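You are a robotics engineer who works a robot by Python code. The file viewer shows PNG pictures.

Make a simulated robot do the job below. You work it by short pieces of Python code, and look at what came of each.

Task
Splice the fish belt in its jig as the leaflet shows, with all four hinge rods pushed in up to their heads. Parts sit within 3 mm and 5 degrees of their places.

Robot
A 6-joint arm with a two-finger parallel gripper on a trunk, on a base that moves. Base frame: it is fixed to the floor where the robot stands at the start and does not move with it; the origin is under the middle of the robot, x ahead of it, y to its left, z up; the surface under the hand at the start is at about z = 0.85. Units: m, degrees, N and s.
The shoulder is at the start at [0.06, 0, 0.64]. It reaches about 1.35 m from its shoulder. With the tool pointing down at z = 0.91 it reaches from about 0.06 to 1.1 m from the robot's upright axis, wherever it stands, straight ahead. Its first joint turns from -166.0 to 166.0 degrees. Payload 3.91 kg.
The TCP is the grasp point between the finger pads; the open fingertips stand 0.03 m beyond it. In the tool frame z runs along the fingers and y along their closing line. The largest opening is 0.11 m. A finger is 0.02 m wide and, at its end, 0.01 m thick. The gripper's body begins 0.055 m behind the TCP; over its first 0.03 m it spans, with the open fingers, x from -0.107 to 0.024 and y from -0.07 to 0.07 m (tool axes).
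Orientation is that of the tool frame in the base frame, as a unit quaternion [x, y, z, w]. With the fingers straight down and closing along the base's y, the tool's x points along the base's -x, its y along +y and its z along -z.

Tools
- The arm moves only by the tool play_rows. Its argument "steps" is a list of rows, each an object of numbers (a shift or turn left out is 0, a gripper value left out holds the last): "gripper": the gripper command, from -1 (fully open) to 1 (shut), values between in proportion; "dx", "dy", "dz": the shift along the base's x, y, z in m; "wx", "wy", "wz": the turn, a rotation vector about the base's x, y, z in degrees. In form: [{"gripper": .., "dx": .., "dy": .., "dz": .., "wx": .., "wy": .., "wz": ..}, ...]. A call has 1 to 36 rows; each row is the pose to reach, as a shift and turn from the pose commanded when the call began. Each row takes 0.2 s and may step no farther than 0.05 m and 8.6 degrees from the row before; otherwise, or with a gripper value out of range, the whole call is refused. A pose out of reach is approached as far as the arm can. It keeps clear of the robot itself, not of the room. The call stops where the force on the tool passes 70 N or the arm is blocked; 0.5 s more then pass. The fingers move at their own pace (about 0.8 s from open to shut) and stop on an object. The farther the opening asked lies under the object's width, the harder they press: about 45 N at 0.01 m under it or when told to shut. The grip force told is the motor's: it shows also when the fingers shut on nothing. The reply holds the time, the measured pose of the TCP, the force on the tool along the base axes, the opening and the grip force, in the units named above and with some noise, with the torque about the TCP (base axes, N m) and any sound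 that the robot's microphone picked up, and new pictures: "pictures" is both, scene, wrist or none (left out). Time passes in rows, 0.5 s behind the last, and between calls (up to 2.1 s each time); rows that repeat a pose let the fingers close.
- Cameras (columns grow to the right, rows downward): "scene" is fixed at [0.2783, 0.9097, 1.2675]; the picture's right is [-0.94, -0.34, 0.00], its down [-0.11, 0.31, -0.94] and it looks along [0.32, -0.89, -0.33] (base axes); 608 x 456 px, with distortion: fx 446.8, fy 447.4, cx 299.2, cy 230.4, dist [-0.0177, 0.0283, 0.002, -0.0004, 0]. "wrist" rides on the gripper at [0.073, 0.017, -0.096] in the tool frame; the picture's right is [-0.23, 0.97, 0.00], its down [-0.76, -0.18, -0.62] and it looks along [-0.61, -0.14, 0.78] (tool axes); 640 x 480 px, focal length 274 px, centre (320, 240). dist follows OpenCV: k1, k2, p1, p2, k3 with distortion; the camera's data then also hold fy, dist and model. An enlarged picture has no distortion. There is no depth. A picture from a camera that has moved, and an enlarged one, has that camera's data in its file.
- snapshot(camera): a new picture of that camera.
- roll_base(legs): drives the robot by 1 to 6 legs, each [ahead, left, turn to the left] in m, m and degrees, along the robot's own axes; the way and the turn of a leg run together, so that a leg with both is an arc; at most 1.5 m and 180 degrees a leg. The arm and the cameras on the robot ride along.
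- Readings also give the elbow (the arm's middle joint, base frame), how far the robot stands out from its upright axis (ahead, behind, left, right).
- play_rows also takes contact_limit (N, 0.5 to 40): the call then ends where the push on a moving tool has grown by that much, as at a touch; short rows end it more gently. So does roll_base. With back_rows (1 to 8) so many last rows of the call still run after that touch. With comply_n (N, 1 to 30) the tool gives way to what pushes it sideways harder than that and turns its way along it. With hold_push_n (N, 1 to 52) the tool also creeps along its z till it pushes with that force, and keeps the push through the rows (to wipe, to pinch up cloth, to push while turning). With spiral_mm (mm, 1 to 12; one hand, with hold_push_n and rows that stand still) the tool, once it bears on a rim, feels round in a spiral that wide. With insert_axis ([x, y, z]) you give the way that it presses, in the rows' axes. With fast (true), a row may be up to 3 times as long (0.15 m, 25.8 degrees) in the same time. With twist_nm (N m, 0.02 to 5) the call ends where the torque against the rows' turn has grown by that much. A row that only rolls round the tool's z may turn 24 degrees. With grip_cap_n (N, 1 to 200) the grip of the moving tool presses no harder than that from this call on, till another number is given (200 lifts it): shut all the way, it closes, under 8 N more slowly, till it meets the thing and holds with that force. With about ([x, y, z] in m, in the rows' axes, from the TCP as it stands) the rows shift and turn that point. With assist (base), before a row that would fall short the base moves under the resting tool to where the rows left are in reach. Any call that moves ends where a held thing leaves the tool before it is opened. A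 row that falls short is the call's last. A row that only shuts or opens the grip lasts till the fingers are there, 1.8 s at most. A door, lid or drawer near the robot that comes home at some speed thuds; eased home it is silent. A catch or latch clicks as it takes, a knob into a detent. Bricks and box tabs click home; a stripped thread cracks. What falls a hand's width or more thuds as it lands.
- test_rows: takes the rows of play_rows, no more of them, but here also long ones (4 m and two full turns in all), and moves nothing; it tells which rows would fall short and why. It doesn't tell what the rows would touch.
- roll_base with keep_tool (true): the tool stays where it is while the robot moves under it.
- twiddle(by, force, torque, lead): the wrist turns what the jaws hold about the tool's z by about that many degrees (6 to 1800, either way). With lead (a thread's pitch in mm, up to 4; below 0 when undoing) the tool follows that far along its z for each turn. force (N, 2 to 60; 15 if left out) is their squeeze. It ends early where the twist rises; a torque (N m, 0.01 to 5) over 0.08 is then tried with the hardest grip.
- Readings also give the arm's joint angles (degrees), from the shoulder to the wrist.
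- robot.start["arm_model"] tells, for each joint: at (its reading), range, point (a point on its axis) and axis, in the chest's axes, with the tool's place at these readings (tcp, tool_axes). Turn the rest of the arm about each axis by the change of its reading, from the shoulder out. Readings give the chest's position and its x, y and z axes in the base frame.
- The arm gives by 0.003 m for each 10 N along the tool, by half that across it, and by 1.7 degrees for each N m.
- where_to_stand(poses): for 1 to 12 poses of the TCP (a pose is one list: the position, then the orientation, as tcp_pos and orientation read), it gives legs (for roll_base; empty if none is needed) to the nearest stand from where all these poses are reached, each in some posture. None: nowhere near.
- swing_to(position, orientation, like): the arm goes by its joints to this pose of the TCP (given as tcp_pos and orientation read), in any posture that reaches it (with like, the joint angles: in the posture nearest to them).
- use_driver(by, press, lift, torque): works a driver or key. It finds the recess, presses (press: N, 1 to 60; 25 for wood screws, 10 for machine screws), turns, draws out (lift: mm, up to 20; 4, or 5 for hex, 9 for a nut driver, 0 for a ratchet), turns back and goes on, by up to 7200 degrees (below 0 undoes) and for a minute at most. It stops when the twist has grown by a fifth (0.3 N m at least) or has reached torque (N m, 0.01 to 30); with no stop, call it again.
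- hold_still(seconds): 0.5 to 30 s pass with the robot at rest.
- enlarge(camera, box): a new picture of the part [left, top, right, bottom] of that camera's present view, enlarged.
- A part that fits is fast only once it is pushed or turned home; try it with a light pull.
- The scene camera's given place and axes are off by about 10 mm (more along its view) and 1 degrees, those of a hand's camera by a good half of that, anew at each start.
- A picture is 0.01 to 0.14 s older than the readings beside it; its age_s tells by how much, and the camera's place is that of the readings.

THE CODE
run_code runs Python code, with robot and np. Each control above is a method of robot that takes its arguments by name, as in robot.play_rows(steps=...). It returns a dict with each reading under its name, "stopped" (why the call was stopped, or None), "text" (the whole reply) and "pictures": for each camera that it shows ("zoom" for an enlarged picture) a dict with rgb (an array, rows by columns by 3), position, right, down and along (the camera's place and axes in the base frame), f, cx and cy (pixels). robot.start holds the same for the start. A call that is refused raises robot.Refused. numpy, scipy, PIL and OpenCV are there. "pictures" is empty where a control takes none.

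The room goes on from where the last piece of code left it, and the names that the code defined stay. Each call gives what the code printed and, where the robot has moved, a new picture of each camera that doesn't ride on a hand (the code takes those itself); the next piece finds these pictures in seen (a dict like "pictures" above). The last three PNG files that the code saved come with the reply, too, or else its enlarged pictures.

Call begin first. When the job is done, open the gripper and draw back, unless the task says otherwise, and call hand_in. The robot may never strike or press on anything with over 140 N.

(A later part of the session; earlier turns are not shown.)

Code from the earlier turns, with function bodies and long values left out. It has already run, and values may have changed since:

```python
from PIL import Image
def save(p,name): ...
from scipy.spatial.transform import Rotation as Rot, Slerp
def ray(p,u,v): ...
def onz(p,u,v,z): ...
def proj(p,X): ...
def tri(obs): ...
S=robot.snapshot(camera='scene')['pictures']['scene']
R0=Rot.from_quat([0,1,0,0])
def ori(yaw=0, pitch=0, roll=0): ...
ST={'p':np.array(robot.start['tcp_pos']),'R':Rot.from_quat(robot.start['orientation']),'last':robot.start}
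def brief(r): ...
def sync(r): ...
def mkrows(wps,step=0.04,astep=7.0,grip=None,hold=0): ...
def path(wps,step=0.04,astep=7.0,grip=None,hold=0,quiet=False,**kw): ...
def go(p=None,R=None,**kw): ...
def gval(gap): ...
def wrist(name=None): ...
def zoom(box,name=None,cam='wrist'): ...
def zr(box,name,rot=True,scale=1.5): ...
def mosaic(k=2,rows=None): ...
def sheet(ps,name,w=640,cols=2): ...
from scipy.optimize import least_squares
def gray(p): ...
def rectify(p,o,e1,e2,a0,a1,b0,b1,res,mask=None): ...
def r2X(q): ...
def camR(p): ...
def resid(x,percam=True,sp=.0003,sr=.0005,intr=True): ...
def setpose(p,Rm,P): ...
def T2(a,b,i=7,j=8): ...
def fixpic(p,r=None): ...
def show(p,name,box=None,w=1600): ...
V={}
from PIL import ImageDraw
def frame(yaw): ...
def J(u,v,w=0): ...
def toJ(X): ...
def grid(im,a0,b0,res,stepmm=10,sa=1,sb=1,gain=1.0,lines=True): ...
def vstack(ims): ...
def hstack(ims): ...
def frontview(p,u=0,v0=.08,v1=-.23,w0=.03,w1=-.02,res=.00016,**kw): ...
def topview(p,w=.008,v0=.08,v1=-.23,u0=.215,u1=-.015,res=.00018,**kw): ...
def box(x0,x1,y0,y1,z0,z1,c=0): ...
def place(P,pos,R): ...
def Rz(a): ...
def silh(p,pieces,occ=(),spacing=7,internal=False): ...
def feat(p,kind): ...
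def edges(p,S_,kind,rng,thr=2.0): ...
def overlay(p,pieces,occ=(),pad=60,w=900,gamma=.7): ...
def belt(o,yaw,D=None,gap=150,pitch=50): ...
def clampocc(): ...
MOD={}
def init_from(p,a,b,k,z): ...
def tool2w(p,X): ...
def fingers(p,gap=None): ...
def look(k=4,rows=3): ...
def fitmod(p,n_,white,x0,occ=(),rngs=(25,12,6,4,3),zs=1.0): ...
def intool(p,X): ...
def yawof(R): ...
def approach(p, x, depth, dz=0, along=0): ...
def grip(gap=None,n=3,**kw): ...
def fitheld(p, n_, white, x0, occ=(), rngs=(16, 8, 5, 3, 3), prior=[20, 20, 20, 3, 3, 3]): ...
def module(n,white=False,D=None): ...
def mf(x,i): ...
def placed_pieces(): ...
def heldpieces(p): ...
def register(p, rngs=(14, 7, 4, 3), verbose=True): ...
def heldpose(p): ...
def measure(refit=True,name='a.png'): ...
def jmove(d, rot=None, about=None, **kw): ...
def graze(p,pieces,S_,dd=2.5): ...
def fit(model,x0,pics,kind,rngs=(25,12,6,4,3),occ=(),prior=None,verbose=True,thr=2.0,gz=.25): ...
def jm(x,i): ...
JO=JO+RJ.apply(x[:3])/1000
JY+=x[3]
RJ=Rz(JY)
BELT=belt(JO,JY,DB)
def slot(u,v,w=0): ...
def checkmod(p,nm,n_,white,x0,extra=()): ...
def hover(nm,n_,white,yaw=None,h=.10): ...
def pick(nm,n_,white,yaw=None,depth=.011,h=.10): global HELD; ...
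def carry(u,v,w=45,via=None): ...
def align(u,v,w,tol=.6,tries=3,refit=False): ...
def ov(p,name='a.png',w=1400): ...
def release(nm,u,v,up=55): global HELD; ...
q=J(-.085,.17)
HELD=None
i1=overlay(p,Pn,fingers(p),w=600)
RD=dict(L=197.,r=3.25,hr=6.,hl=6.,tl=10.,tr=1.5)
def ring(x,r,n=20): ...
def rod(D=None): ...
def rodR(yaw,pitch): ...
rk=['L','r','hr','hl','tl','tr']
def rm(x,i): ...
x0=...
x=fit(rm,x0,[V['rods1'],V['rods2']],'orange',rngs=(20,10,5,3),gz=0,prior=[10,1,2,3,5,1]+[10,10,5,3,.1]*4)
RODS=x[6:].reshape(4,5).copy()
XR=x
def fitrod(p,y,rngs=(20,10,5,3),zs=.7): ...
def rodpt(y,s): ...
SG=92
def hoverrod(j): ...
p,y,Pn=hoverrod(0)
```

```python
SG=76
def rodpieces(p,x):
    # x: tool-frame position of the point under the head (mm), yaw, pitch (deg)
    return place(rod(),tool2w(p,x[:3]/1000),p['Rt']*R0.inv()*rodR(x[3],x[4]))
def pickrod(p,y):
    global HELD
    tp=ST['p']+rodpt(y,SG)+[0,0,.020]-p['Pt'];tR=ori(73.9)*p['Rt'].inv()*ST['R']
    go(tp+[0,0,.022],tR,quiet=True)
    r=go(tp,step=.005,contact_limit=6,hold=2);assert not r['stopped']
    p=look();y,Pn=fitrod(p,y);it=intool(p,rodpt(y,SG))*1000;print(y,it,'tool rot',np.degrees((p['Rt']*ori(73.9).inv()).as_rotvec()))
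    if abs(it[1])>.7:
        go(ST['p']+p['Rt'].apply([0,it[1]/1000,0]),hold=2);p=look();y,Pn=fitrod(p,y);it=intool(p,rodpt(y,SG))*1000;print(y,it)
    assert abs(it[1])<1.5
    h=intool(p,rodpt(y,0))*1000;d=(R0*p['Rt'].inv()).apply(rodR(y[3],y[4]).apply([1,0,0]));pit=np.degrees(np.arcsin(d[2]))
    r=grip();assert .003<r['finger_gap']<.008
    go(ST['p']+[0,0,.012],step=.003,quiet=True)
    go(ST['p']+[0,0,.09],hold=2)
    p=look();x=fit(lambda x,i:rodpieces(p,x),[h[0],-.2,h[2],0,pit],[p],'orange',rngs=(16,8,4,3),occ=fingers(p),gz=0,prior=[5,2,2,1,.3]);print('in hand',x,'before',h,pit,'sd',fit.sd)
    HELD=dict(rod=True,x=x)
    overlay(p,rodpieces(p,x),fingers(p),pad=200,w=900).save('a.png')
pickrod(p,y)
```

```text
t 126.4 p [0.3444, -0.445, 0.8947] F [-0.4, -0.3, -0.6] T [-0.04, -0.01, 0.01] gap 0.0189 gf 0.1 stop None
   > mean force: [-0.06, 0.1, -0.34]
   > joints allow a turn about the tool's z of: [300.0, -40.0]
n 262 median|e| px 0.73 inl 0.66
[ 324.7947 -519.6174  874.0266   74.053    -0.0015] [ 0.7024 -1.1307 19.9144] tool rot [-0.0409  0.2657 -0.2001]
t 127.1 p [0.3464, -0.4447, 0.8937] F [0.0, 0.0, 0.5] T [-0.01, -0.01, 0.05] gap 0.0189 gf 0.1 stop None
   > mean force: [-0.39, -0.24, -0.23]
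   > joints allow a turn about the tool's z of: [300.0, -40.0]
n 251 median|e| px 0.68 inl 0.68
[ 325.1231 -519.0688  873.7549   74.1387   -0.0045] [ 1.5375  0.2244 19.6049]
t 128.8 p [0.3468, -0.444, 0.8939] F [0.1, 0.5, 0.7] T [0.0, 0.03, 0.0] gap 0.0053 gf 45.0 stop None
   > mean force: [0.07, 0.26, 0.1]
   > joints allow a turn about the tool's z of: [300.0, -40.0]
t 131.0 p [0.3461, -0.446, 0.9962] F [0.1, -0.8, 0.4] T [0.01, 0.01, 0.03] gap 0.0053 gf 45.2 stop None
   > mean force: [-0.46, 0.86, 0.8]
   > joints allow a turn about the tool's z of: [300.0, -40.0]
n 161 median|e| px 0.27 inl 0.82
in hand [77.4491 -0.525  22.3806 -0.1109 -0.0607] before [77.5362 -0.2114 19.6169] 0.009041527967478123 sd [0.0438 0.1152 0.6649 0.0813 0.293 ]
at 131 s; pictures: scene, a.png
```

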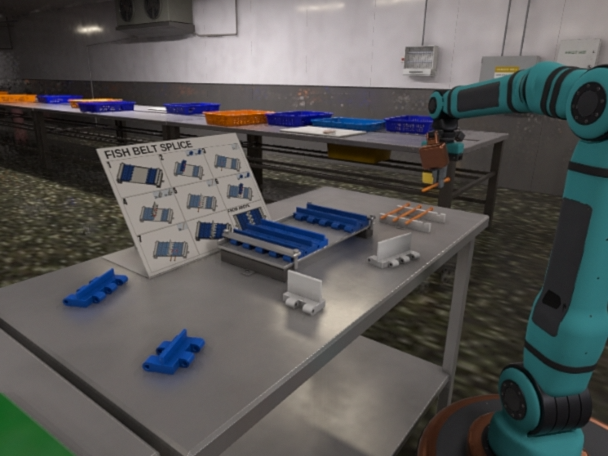

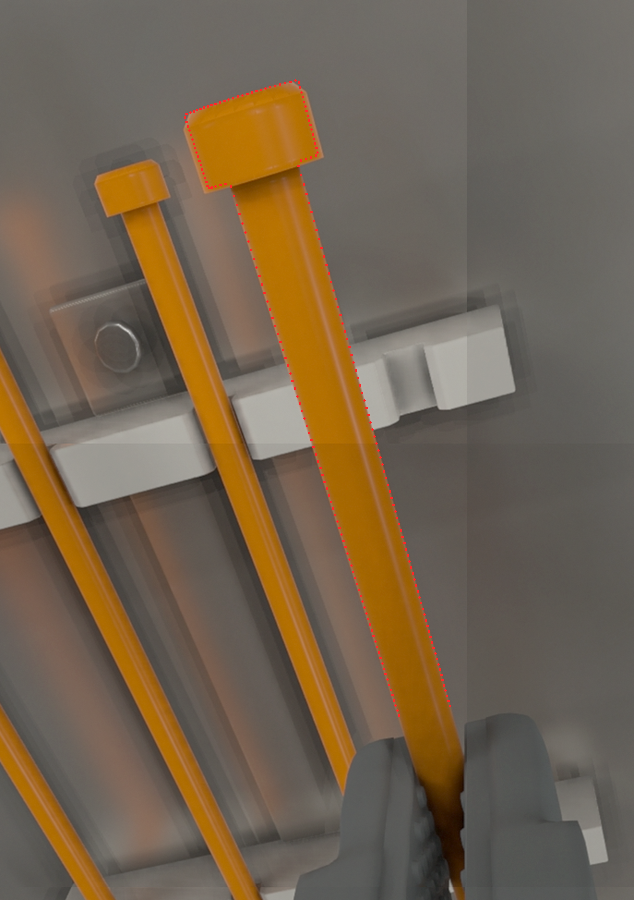

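```python
HELD['x']=np.array([77.5,-.2,19.7,0,0])
def rodends(p):
    x=HELD['x'];o=tool2w(p,x[:3]/1000);d=(p['Rt']*R0.inv()*rodR(x[3],x[4])).apply([1,0,0])
    return toJ(o)*1000,toJ(o+d*RD['L']/1000)*1000
def carryrod(v,u=-12):
    x=HELD['x'];tp=J((u-RD['L']+x[0])/1000,v/1000,x[2]/1000)
    path([([tp[0],tp[1],1.01],ori(JY)),(tp+[0,0,.04],None)],quiet=True)
    go(tp,step=.01,contact_limit=6,hold=3)
carryrod(0)
p=look();show(p,'a.png')
zs=zoom([290,205,391,281],'b.png',cam='scene')
```

```text
t 137.6 p [0.4414, 0.0348, 0.9191] F [0.0, 0.4, -0.2] T [0.02, -0.02, 0.01] gap 0.0053 gf 44.7 stop None
   > mean force: [0.01, 0.35, -0.35]
   > joints allow a turn about the tool's z of: [150.0, -190.0]
at 138 s; pictures: scene, a.png, b.png
```

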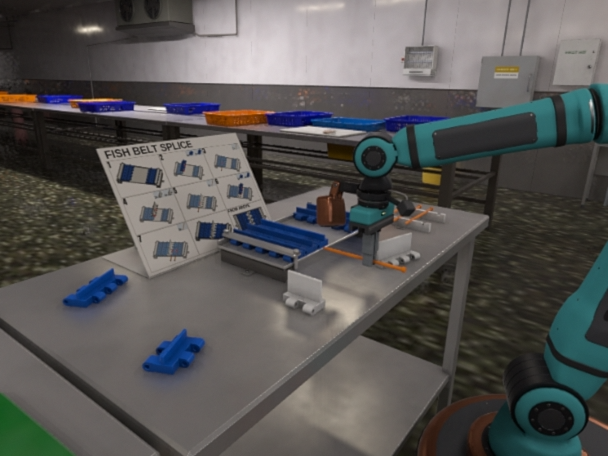

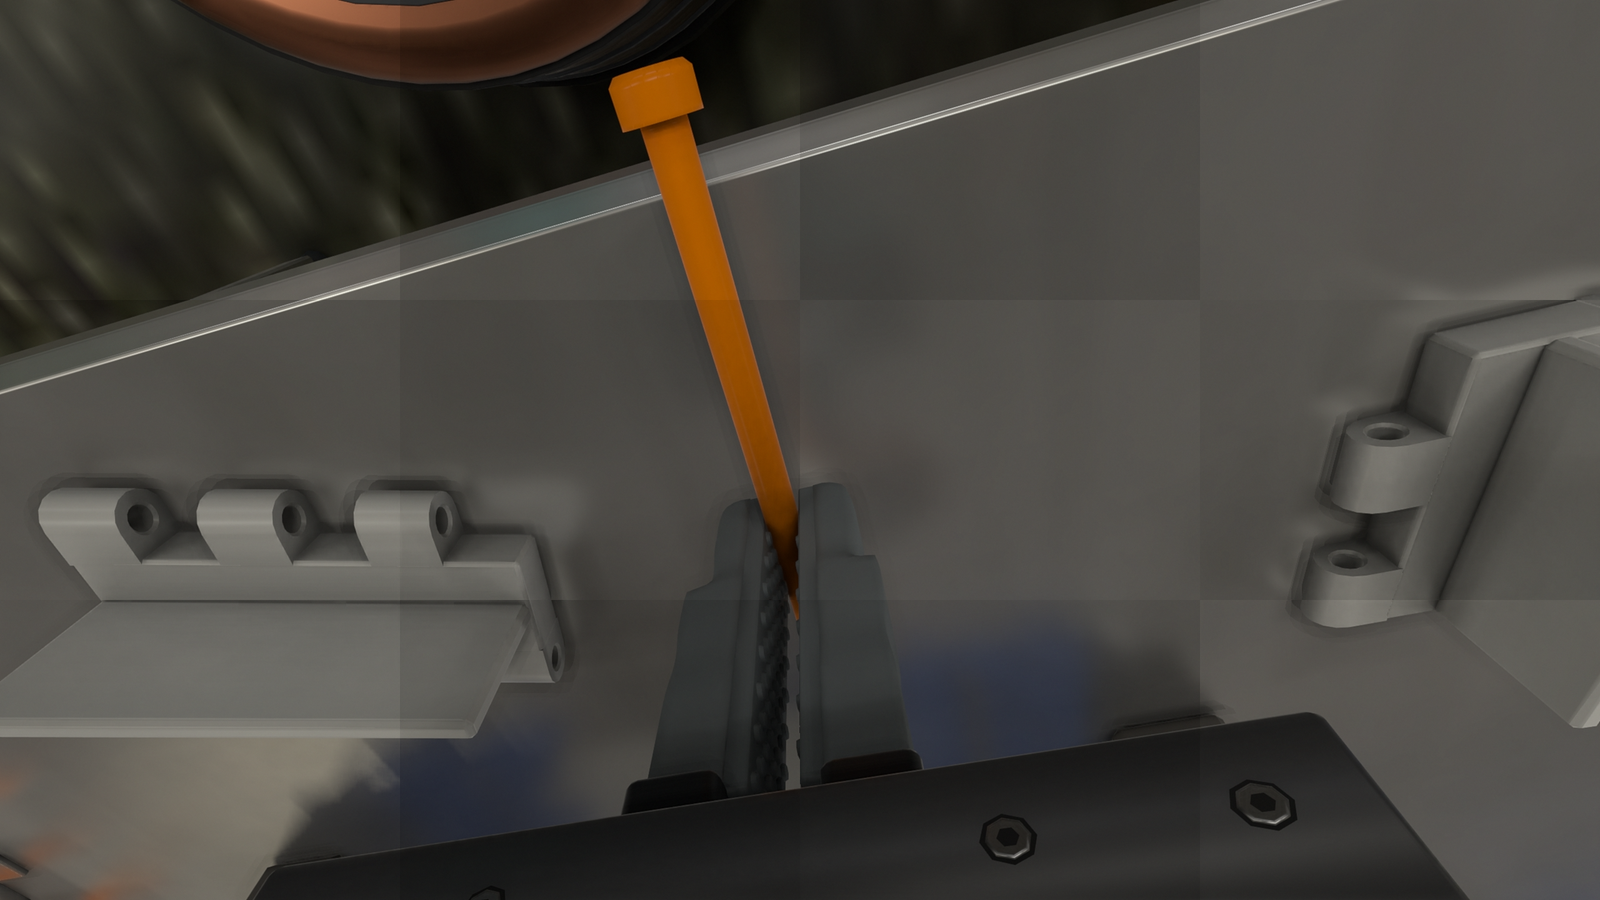

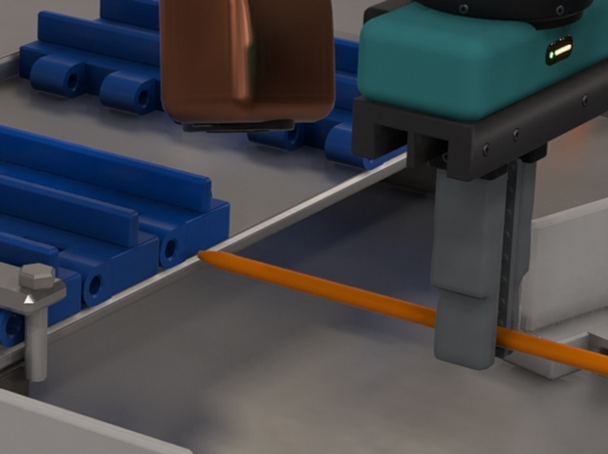

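```python
def smosaic(x0,y0,nx,ny):
    # scene tiles of 100x75 px
    ts=[[zoom([x0+100*i,y0+75*j,x0+100*(i+1),y0+75*(j+1)],cam='scene') for i in range(nx)] for j in range(ny)]
    return [t for r_ in ts for t in r_]
ts=smosaic(205,195,2,1)+[zoom([55,255,155,330],cam='scene'),zoom([125,315,225,390],cam='scene'),zs]
print([(t['rgb'].shape,t['f'],t['cx'],t['cy']) for t in ts])
SB=BELT+placed_pieces()+place(module(3),MOD['bL2'][:3]/1000,Rz(MOD['bL2'][3]))+place(module(2),MOD['bS2'][:3]/1000,Rz(MOD['bS2'][3]))
Cs=np.array(S['position']);JC=J(0,-.05)
def sxf(x,X): return Rot.from_rotvec(x[3:6],degrees=True).apply(X-JC)+JC+x[:3]/1000
# start from the hole
print(proj(zs,J(0,0)),proj(zs,J(0,.05)))
o,d=ray(zs,170,248);t_=np.linalg.norm(J(0,0)-o);sh=(o+d*t_-J(0,0))*1000;print(sh)
gocc=[tool2w(p,box(-.115,.09,-.08,.08,-.2,-.05))]+fingers(p)
xs=fit(lambda x,i:[sxf(x,q) for q in SB],np.r_[sh,0,0,0],ts,'blue',rngs=(20,12,8,5,3,3),occ=[sxf(np.r_[sh,0,0,0],q) for q in clampocc()+gocc],prior=[10,10,10,1,1,1],gz=0.1);print(xs,fit.sd)
def sfix(t,x):
    Ri=Rot.from_rotvec(x[3:6],degrees=True).inv();q=dict(t)
    for k_ in('right','down','along'): q[k_]=Ri.apply(t[k_])
    q['position']=Ri.apply(t['position']-JC-x[:3]/1000)+JC;return q
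z2=sfix(zs,xs);print(z2['position'],rodends(p))
hstack([overlay(z2,SB+heldpieces(p),clampocc()+gocc,w=1200),vstack([overlay(sfix(ts[2],xs),SB,w=500),overlay(sfix(ts[3],xs),SB,w=500)])]).save('a.png')
```

```text
[((454, 608, 3), 2705.9, 571.9, 214.7), ((454, 608, 3), 2705.9, -34.7, 214.7), ((454, 608, 3), 2705.9, 1482.0, -147.6), ((454, 608, 3), 2708.9, 1057.6, -512.0), ((454, 608, 3), 2673.8, 56.4, 152.0)]
[161.093 233.127] [ 85.0736 272.6641]
[-3.904   0.8895 -5.1984]
n 371 median|e| px 0.89 inl 0.56
[-6.2404  2.6906 -6.8949  0.5842 -0.4029 -1.2888] [0.2939 0.5905 0.2885 0.0412 0.0473 0.0347]
[0.2657 0.9045 1.2666] (array([-208.6078,   -0.9742,    0.468 ]), array([-12.0806,  -1.9574,  -0.363 ]))
at 138 s; pictures: a.png
```

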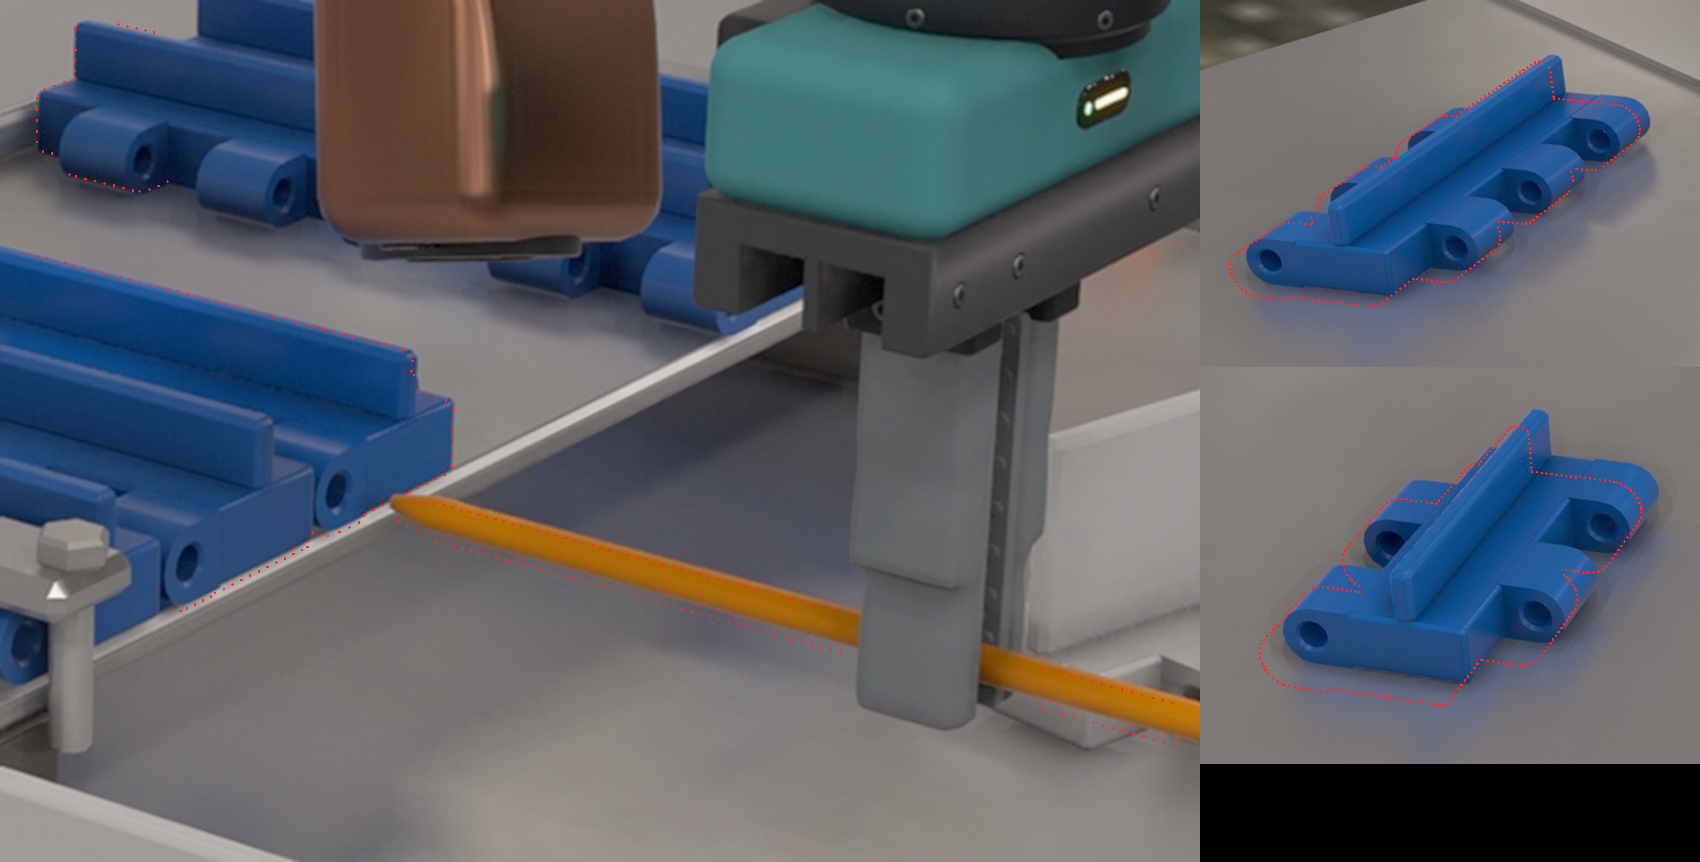

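```python
cor=[]
for t,nm,n_ in((ts[2],'bL2',3),(ts[3],'bS2',2)):
    M=place(module(n_),MOD[nm][:3]/1000,Rz(MOD[nm][3]));t2=sfix(t,xs)
    y=fit(lambda x,i:[q+(x[0]*t2['right']+x[1]*t2['down'])/1000 for q in M],[4,-4],[t2],'blue',rngs=(25,12,6,3),gz=0);print(y)
    for q in (M[0].mean(0),): cor.append((t,q,proj(t2,q+(y[0]*t2['right']+y[1]*t2['down'])/1000)))
cor+=[(zs,J(0,0),np.array([170,248])),(zs,J(0,.05),np.array([95,287])),(zs,J(.16,-.15),np.array([73,80]))]
s=least_squares(lambda x:np.r_[np.concatenate([proj(t,sxf(x,q))-uv for t,q,uv in cor]),x[:3]/20],xs);print(s.x,s.fun)
xs=fit(lambda x,i:[sxf(x,q) for q in SB],s.x,ts,'blue',rngs=(6,4,3,3),occ=[sxf(s.x,q) for q in clampocc()+gocc],prior=[10,10,10,1,1,1],gz=0.1);print(xs,fit.sd)
z2=sfix(zs,xs);print(z2['position'],rodends(p))
hstack([overlay(z2,SB+heldpieces(p),clampocc()+gocc,w=1200),vstack([overlay(sfix(ts[2],xs),SB,w=500),overlay(sfix(ts[3],xs),SB,w=500)])]).save('a.png')
```

```text
n 152 median|e| px 0.82 inl 0.55
[ 4.8405 -3.4142]
n 169 median|e| px 1.14 inl 0.51
[ 5.5486 -5.4996]
[ -2.0993  -8.7847 -10.2773   0.8441  -0.5911  -0.9018] [ 0.6382 -0.4278 -0.465   0.6113  1.2775  0.4048 -0.2227 -1.5032 -1.3092  0.8684 -0.105  -0.4392 -0.5139]
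n 565 median|e| px 0.63 inl 0.75
[ -3.2017  -6.8752 -10.3541   1.0556  -0.512   -0.8892] [0.2269 0.279  0.1701 0.0233 0.0239 0.0211]
[0.2698 0.9191 1.2625] (array([-208.6078,   -0.9742,    0.468 ]), array([-12.0806,  -1.9574,  -0.363 ]))
at 138 s; pictures: a.png
```

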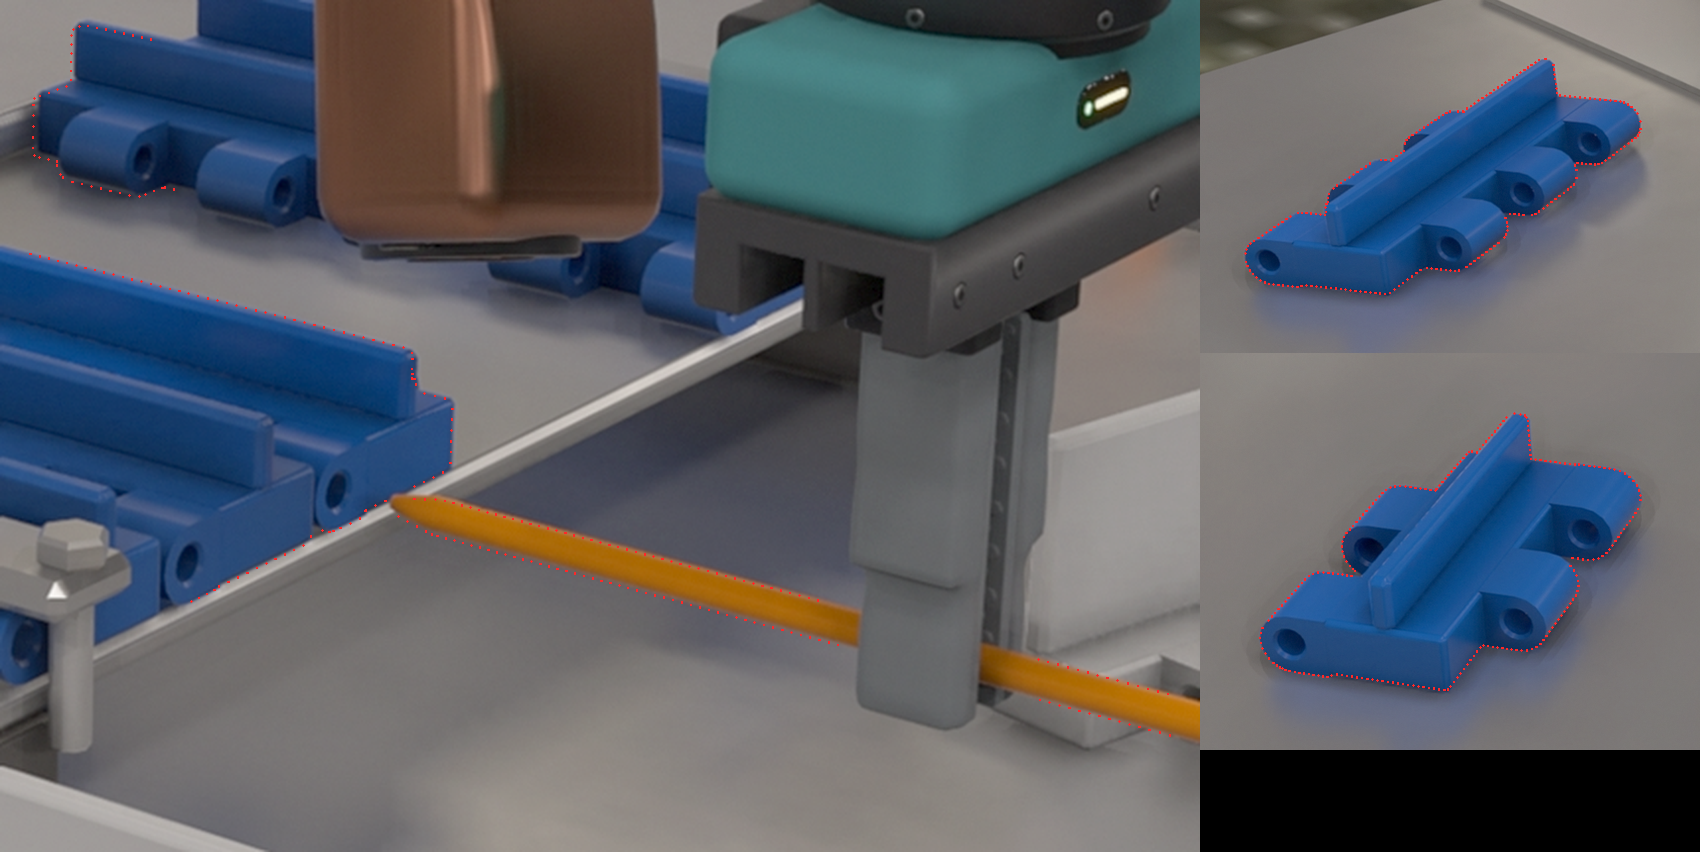

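```python
def quick():
    p=fixpic(robot.snapshot(camera='wrist')['pictures']['wrist']);p['gap']=ST['last']['finger_gap'];return p
def rodcorr(h,t,u,v,w=0,**kw):
    d=(t-h)/np.linalg.norm(t-h);rot=np.degrees(np.cross(d,[1,0,0]))
    tip=RJ.apply(t/1000)+JO
    return jmove(np.array([u,v,w])-t,rot,about=tip-quick()['Pt'],hold=3,**kw)
def scenerod(p,v,name='b.png'):
    c_=proj(sfix(S,xs),J(-.05,v/1000));z=sfix(zoom([c_[0]-50,c_[1]-42,c_[0]+50,c_[1]+33],cam='scene'),xs)
    h,t=rodends(p);H_=J(*(h/1000));T_=J(*(t/1000));yaw=np.degrees(np.arctan2(*(T_-H_)[1::-1]));pit=np.degrees(np.arcsin((T_-H_)[2]/np.linalg.norm(T_-H_)))
    M=rod();mf=lambda x,i=0:place([q-[RD['L']/1000,0,0] for q in M],T_+RJ.apply([x[0],0,x[1]])/1000,rodR(yaw,pit+x[2]))
    y=fit(mf,[0,0,0],[z],'orange',rngs=(8,4,3),occ=fingers(p),gz=0,prior=[3,3,1],verbose=False)
    print('kin head',h.round(2),'tip',t.round(2),'| scene says tip du,dw,dpitch',y.round(2))
    im=Image.fromarray((255*(z['rgb']/255.)**.7).astype(np.uint8)).resize((1216,908),Image.LANCZOS);d=ImageDraw.Draw(im)
    for u_ in range(-100,1,5): q=proj(z,J(u_/1000,v/1000))*2;d.ellipse([q[0]-1,q[1]-1,q[0]+1,q[1]+1],fill=(0,255,0))
    if name: im.save(name)
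    return y
scenerod(p,0,None)
h,t=rodends(p);rodcorr(h,t,-3,0.1,-0.4,contact_limit=4,step=.004)
p=quick();scenerod(p,0)
```

```text
kin head [-208.61   -0.97    0.47] tip [-12.08  -1.96  -0.36] | scene says tip du,dw,dpitch [0.64 0.93 0.18]
t 139.0 p [0.4507, 0.033, 0.9181] F [-0.3, -0.2, 0.5] T [-0.02, 0.02, 0.01] gap 0.0053 gf 44.9 stop None
   > mean force: [0.12, -0.09, -0.07]
   > joints allow a turn about the tool's z of: [150.0, -190.0]
kin head [-199.11    0.69    0.39] tip [-2.58 -0.31 -0.3 ] | scene says tip du,dw,dpitch [0.1  1.15 0.15]
at 139 s; pictures: scene, b.png
```

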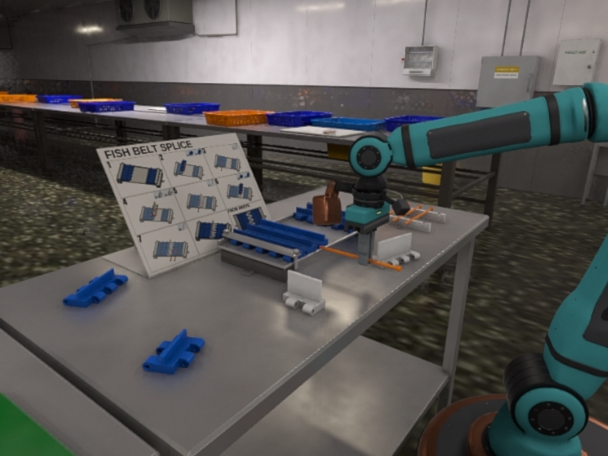

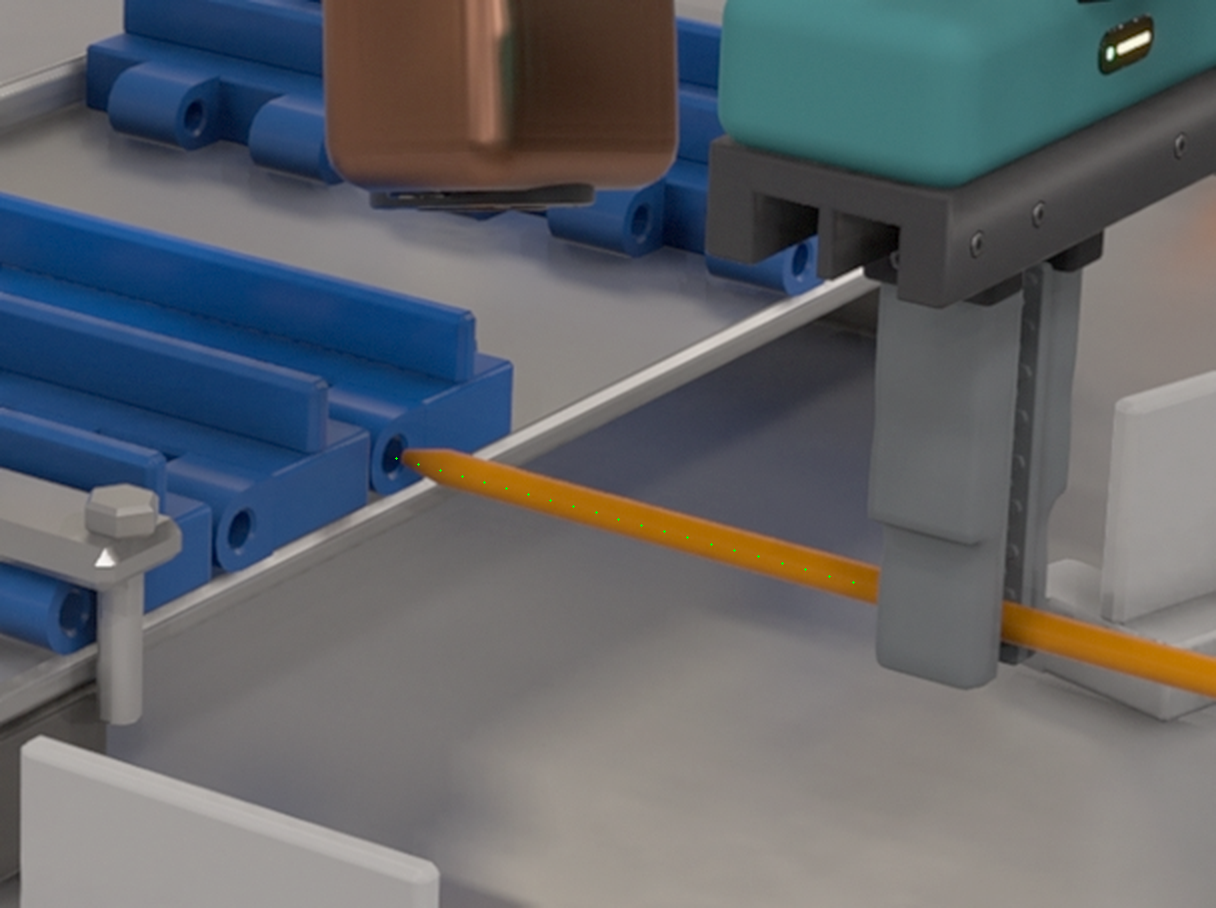

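```python
r=path([(ST['p']+RJ.apply([.002,0,-.0009]),None),(ST['p']+RJ.apply([.038,0,-.0009]),None)],step=.003,contact_limit=6,hold=2)
p=quick();scenerod(p,0)
```

```text
t 142.2 p [0.4867, 0.0229, 0.9174] F [-0.2, -0.5, -0.4] T [-0.01, 0.05, -0.15] gap 0.0053 gf 45.0 stop None
   > mean force: [-0.42, -0.98, -0.1]
   > joints allow a turn about the tool's z of: [150.0, -190.0]
kin head [-161.53    0.11   -1.03] tip [35.   -0.24 -0.62] | scene says tip du,dw,dpitch [0.61 0.88 0.23]
at 142 s; pictures: scene, b.png
```

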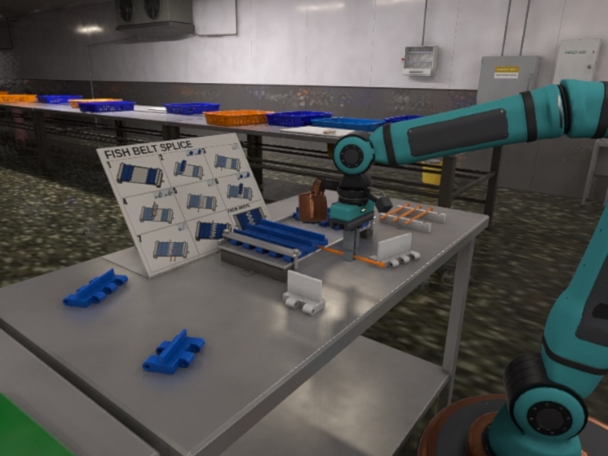

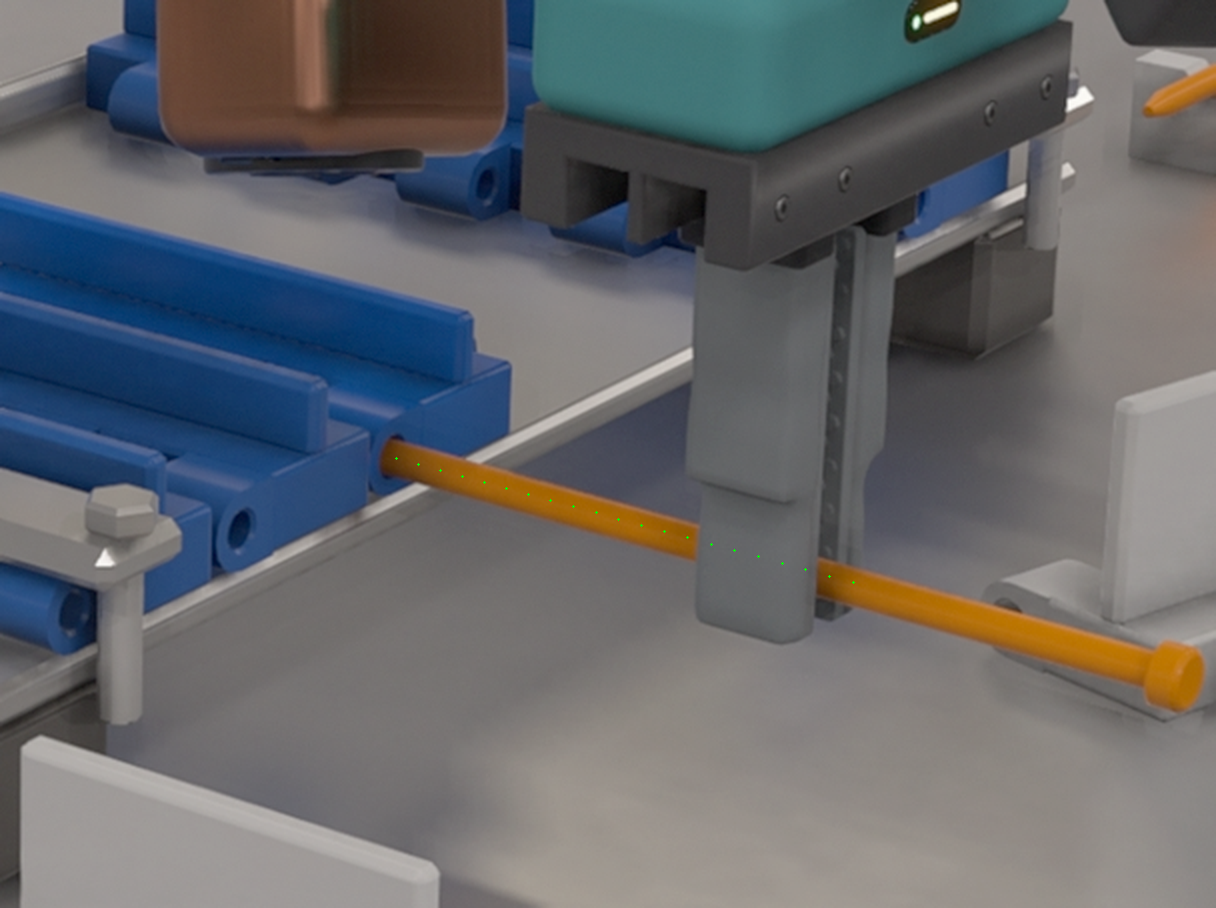

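```python
r=path([(ST['p']+RJ.apply([.064,-.0003,0]),None)],step=.003,contact_limit=8,hold=2)
p=quick();scenerod(p,0)
p=look();show(p,'a.png')
```

```text
t 147.2 p [0.5503, 0.0053, 0.9177] F [-2.0, -1.5, 2.4] T [-0.07, -0.06, -0.08] gap 0.0053 gf 44.6 stop None
   > mean force: [-1.56, -1.7, 2.86]
   > joints allow a turn about the tool's z of: [150.0, -190.0]
kin head [-96.52   1.    -1.45] tip [100.01   0.64  -1.14] | scene says tip du,dw,dpitch [-0.74  2.27  0.38]
at 147 s; pictures: scene, b.png, a.png
```

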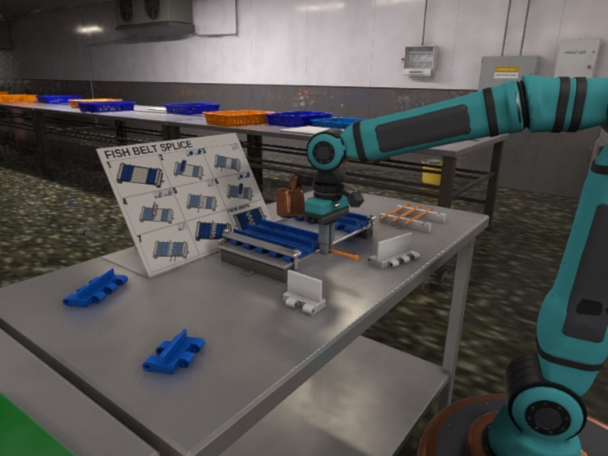

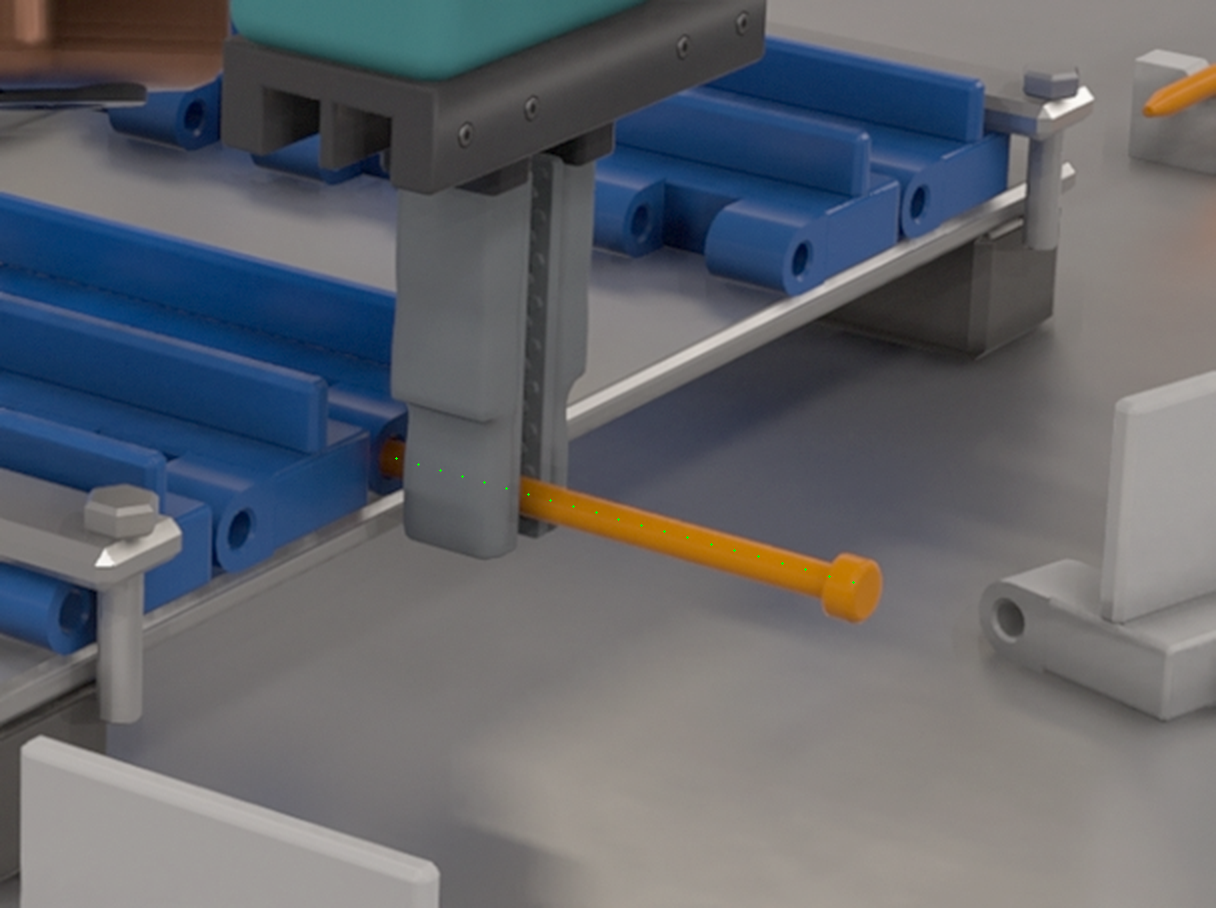

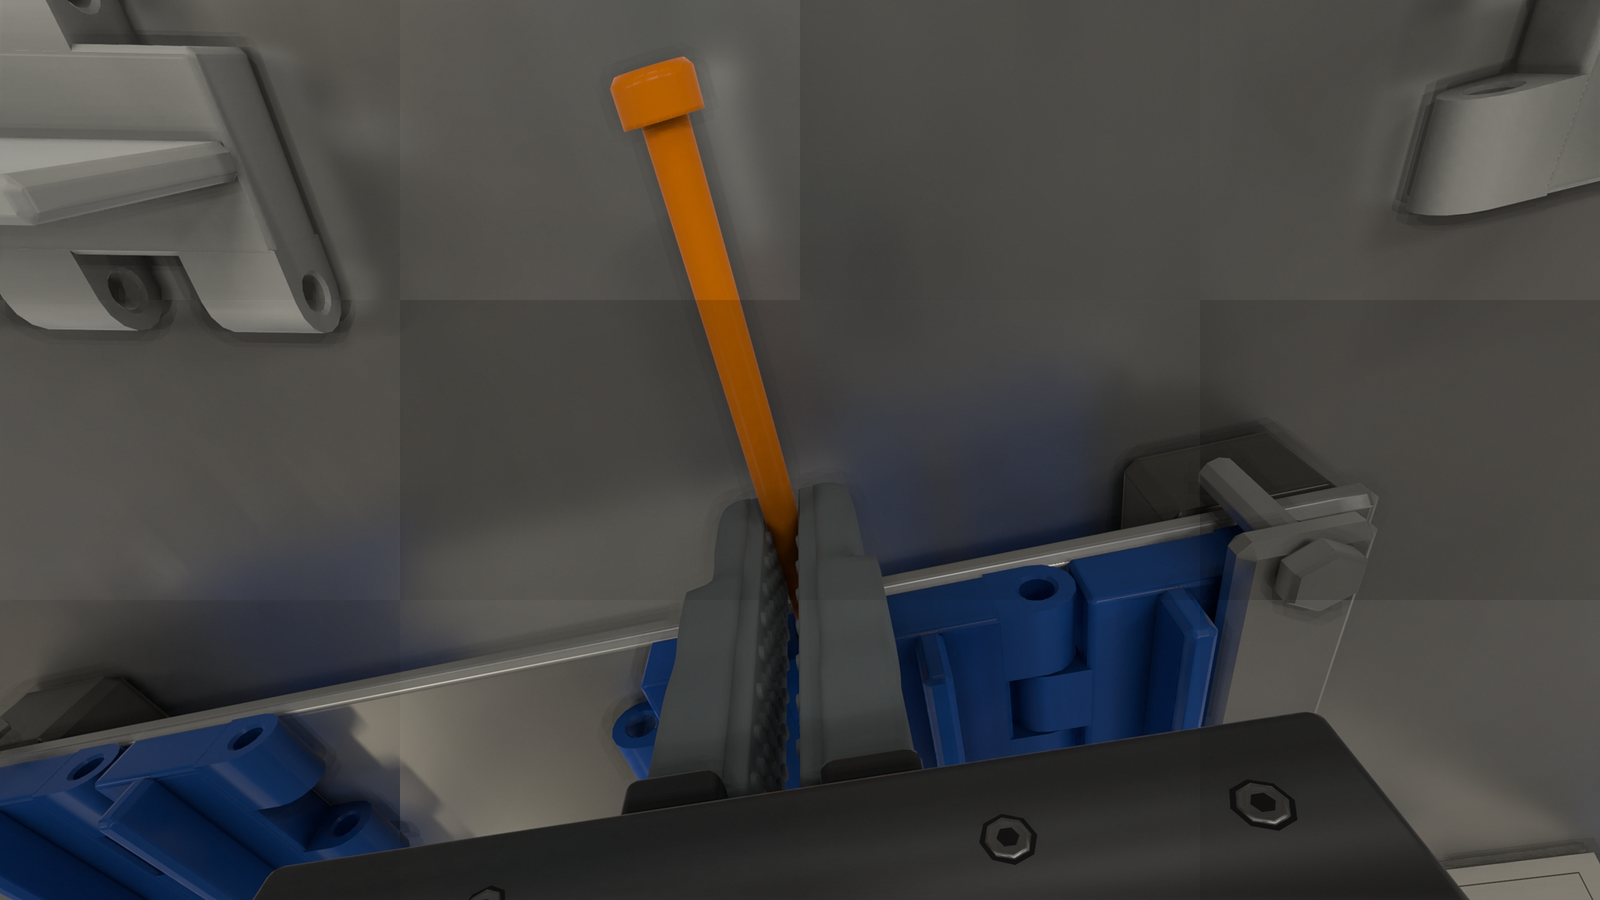

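```python
def tcpJ(): return toJ(quick()['Pt'])*1000
def behind(v):
    global HELD
    grip(.024);HELD=None
    a=tcpJ();jmove(np.array([a[0]-3,v,21])-a,quiet=True)
    a=tcpJ();jmove([-125-a[0],0,0],step=.012,contact_limit=4,hold=1)
    p=look();y,Pn=fitrod(p,np.r_[J(-.0965,v/1000)*1000,JY,0],zs=.3);print('head at',toJ(y[:3]/1000)*1000,'yaw',y[3]-JY,'tcp',toJ(p['Pt'])*1000)
    return p,y,Pn
p,y,Pn=behind(0)
zoom([290,205,391,281],'b.png',cam='scene');show(p,'a.png',w=1200)
```

```text
t 148.6 p [0.5502, 0.0056, 0.9177] F [-1.1, -0.2, -1.1] T [-0.03, 0.0, 0.0] gap 0.0246 gf 0.0 stop None
   > mean force: [-0.04, 0.01, 0.12]
   > joints allow a turn about the tool's z of: [150.0, -180.0]
t 153.9 p [0.4471, 0.0336, 0.9205] F [0.3, -0.4, -0.2] T [-0.03, -0.03, -0.01] gap 0.0246 gf 0.0 stop None
   > joints allow a turn about the tool's z of: [150.0, -190.0]
n 36 median|e| px 0.16 inl 0.83
head at [-97.79     1.2272  -0.0048] yaw -0.05545440365582621 tcp [-125.4067   -0.3054   21.0313]
at 154 s; pictures: scene, b.png, a.png
```

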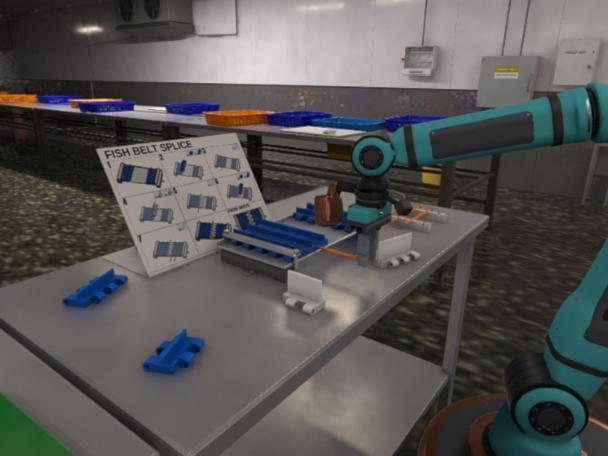

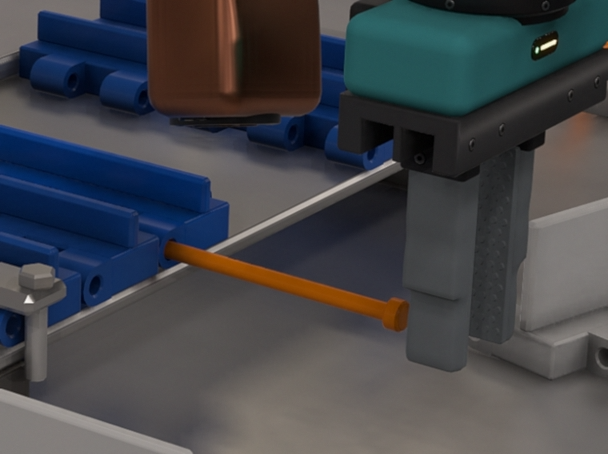

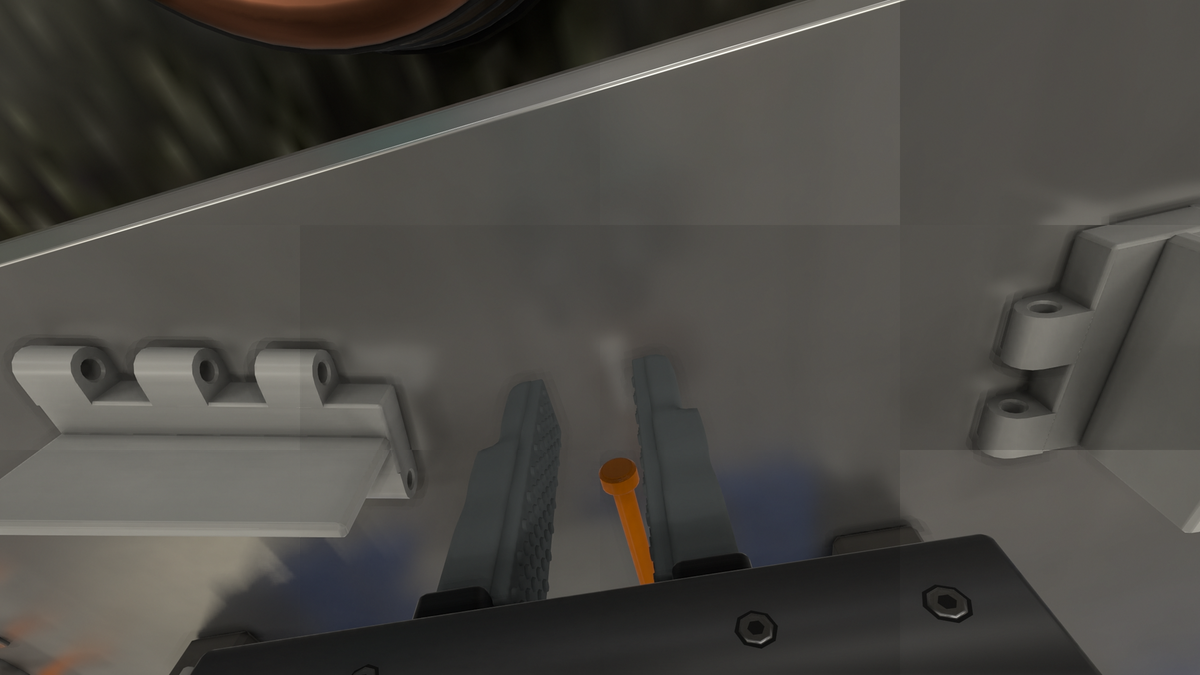

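```python
grip(n=4)
a=tcpJ()
r=jmove([-14-a[0],0.3-a[1],0],step=.004,contact_limit=10,hold=1)
print(tcpJ())
z=zoom([290,205,391,281],'b.png',cam='scene')
```

```text
t 155.0 p [0.447, 0.0333, 0.9205] F [1.0, 0.2, 0.1] T [0.01, 0.03, 0.0] gap 0.0 gf 30.3 stop None
   > mean force: [0.05, -0.05, 0.13]
   > joints allow a turn about the tool's z of: [150.0, -190.0]
t 161.0 p [0.5542, 0.0023, 0.9172] F [-3.9, 0.9, 0.1] T [0.03, 0.1, -0.02] gap 0.0 gf 31.1 stop None
   > joints allow a turn about the tool's z of: [150.0, -180.0]
[-14.3173  -0.2071  19.3469]
at 161 s; pictures: scene, b.png
```

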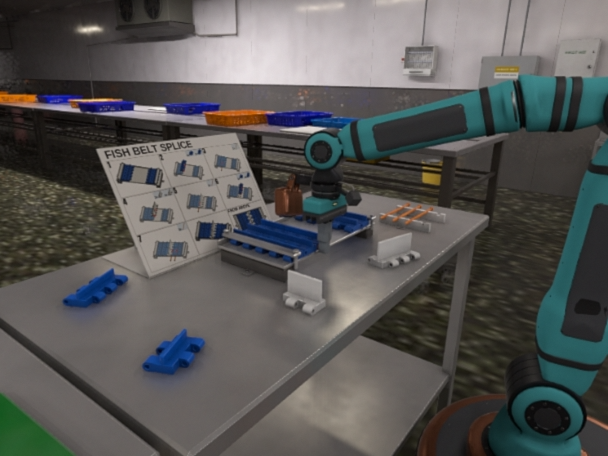

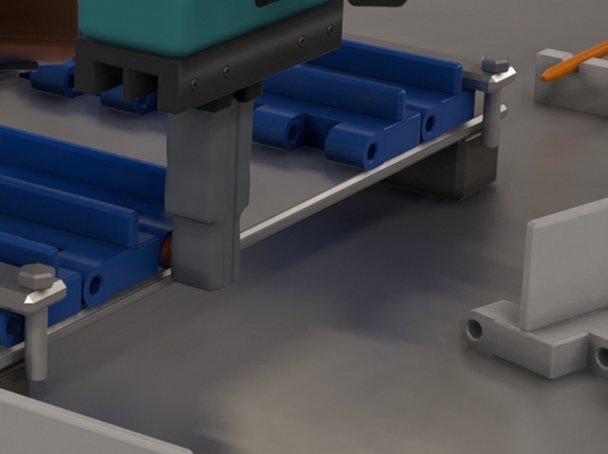

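```python
def presshome(lim=15):
    a=tcpJ();jmove([-3,0,0],quiet=True);jmove([0,0,24.5-a[2]],quiet=True)
    r=jmove([8,0,0],step=.001,contact_limit=lim,hold=2);print(tcpJ())
    jmove([-12,0,0],step=.006,quiet=True)
presshome()
path([(J(-.04,0,.07),None),(J(.05,-.025,.10),None)],grip=gval(.06),hold=3)
p=register(look())
def checkrod(p,v):
    H_=rod()[0]
    y=fit(lambda y,i:[RJ.apply(H_+y/1000)+JO],[0,v,0],[p],'orange',rngs=(12,6,3),occ=fingers(p),gz=0,prior=[5,1,.3]);print('rod head uvw',y.round(2));return [RJ.apply(H_+y/1000)+JO]
hd=checkrod(p,0);checkmod(p,'bL1',3,False,slot(60,-25),hd);checkmod(p,'bS1',2,False,slot(160,-25),hd)
overlay(p,BELT+placed_pieces()+hd,fingers(p)+clampocc(),w=1600).save('a.png')
z=zoom([290,205,391,281],'b.png',cam='scene')
```

```text
t 164.7 p [0.5539, 0.0019, 0.9245] F [-3.9, 1.7, 0.7] T [0.04, 0.09, -0.01] gap 0.0 gf 31.5 stop stopped in row 9: the force on the tool changed by as much as was asked; the commanded pose now lies on the row's line, as far along as the tool got
   > joints allow a turn about the tool's z of: [150.0, -180.0]
   > stopped in row 9: the force on the tool changed by as much as was asked; the commanded pose now lies on the row's line, as far along as the tool got
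[-14.0407  -0.7525  26.0901]
t 167.3 p [0.6086, -0.0392, 0.9967] F [0.1, 0.0, 0.3] T [0.0, 0.02, 0.03] gap 0.0604 gf 0.1 stop None
   > mean force: [0.37, -0.3, 0.62]
   > joints allow a turn about the tool's z of: [160.0, -180.0]
n 121 median|e| px 0.33 inl 0.96
reg [-0.24 -1.23  0.2   0.   -0.   -0.  ]
n 34 median|e| px 0.58 inl 0.79
rod head uvw [0.97 0.57 0.02]
n 124 median|e| px 0.30 inl 0.98
bL1 uvw [ 60.62 -24.63  -0.01] yaw -0.14 sd [0.1  0.08 0.14 0.08]
n 85 median|e| px 0.36 inl 0.80
bS1 uvw [160.06 -25.29  -0.01] yaw 0.05 sd [0.2  0.13 0.15 0.24]
at 167 s; pictures: scene, a.png, b.png
```

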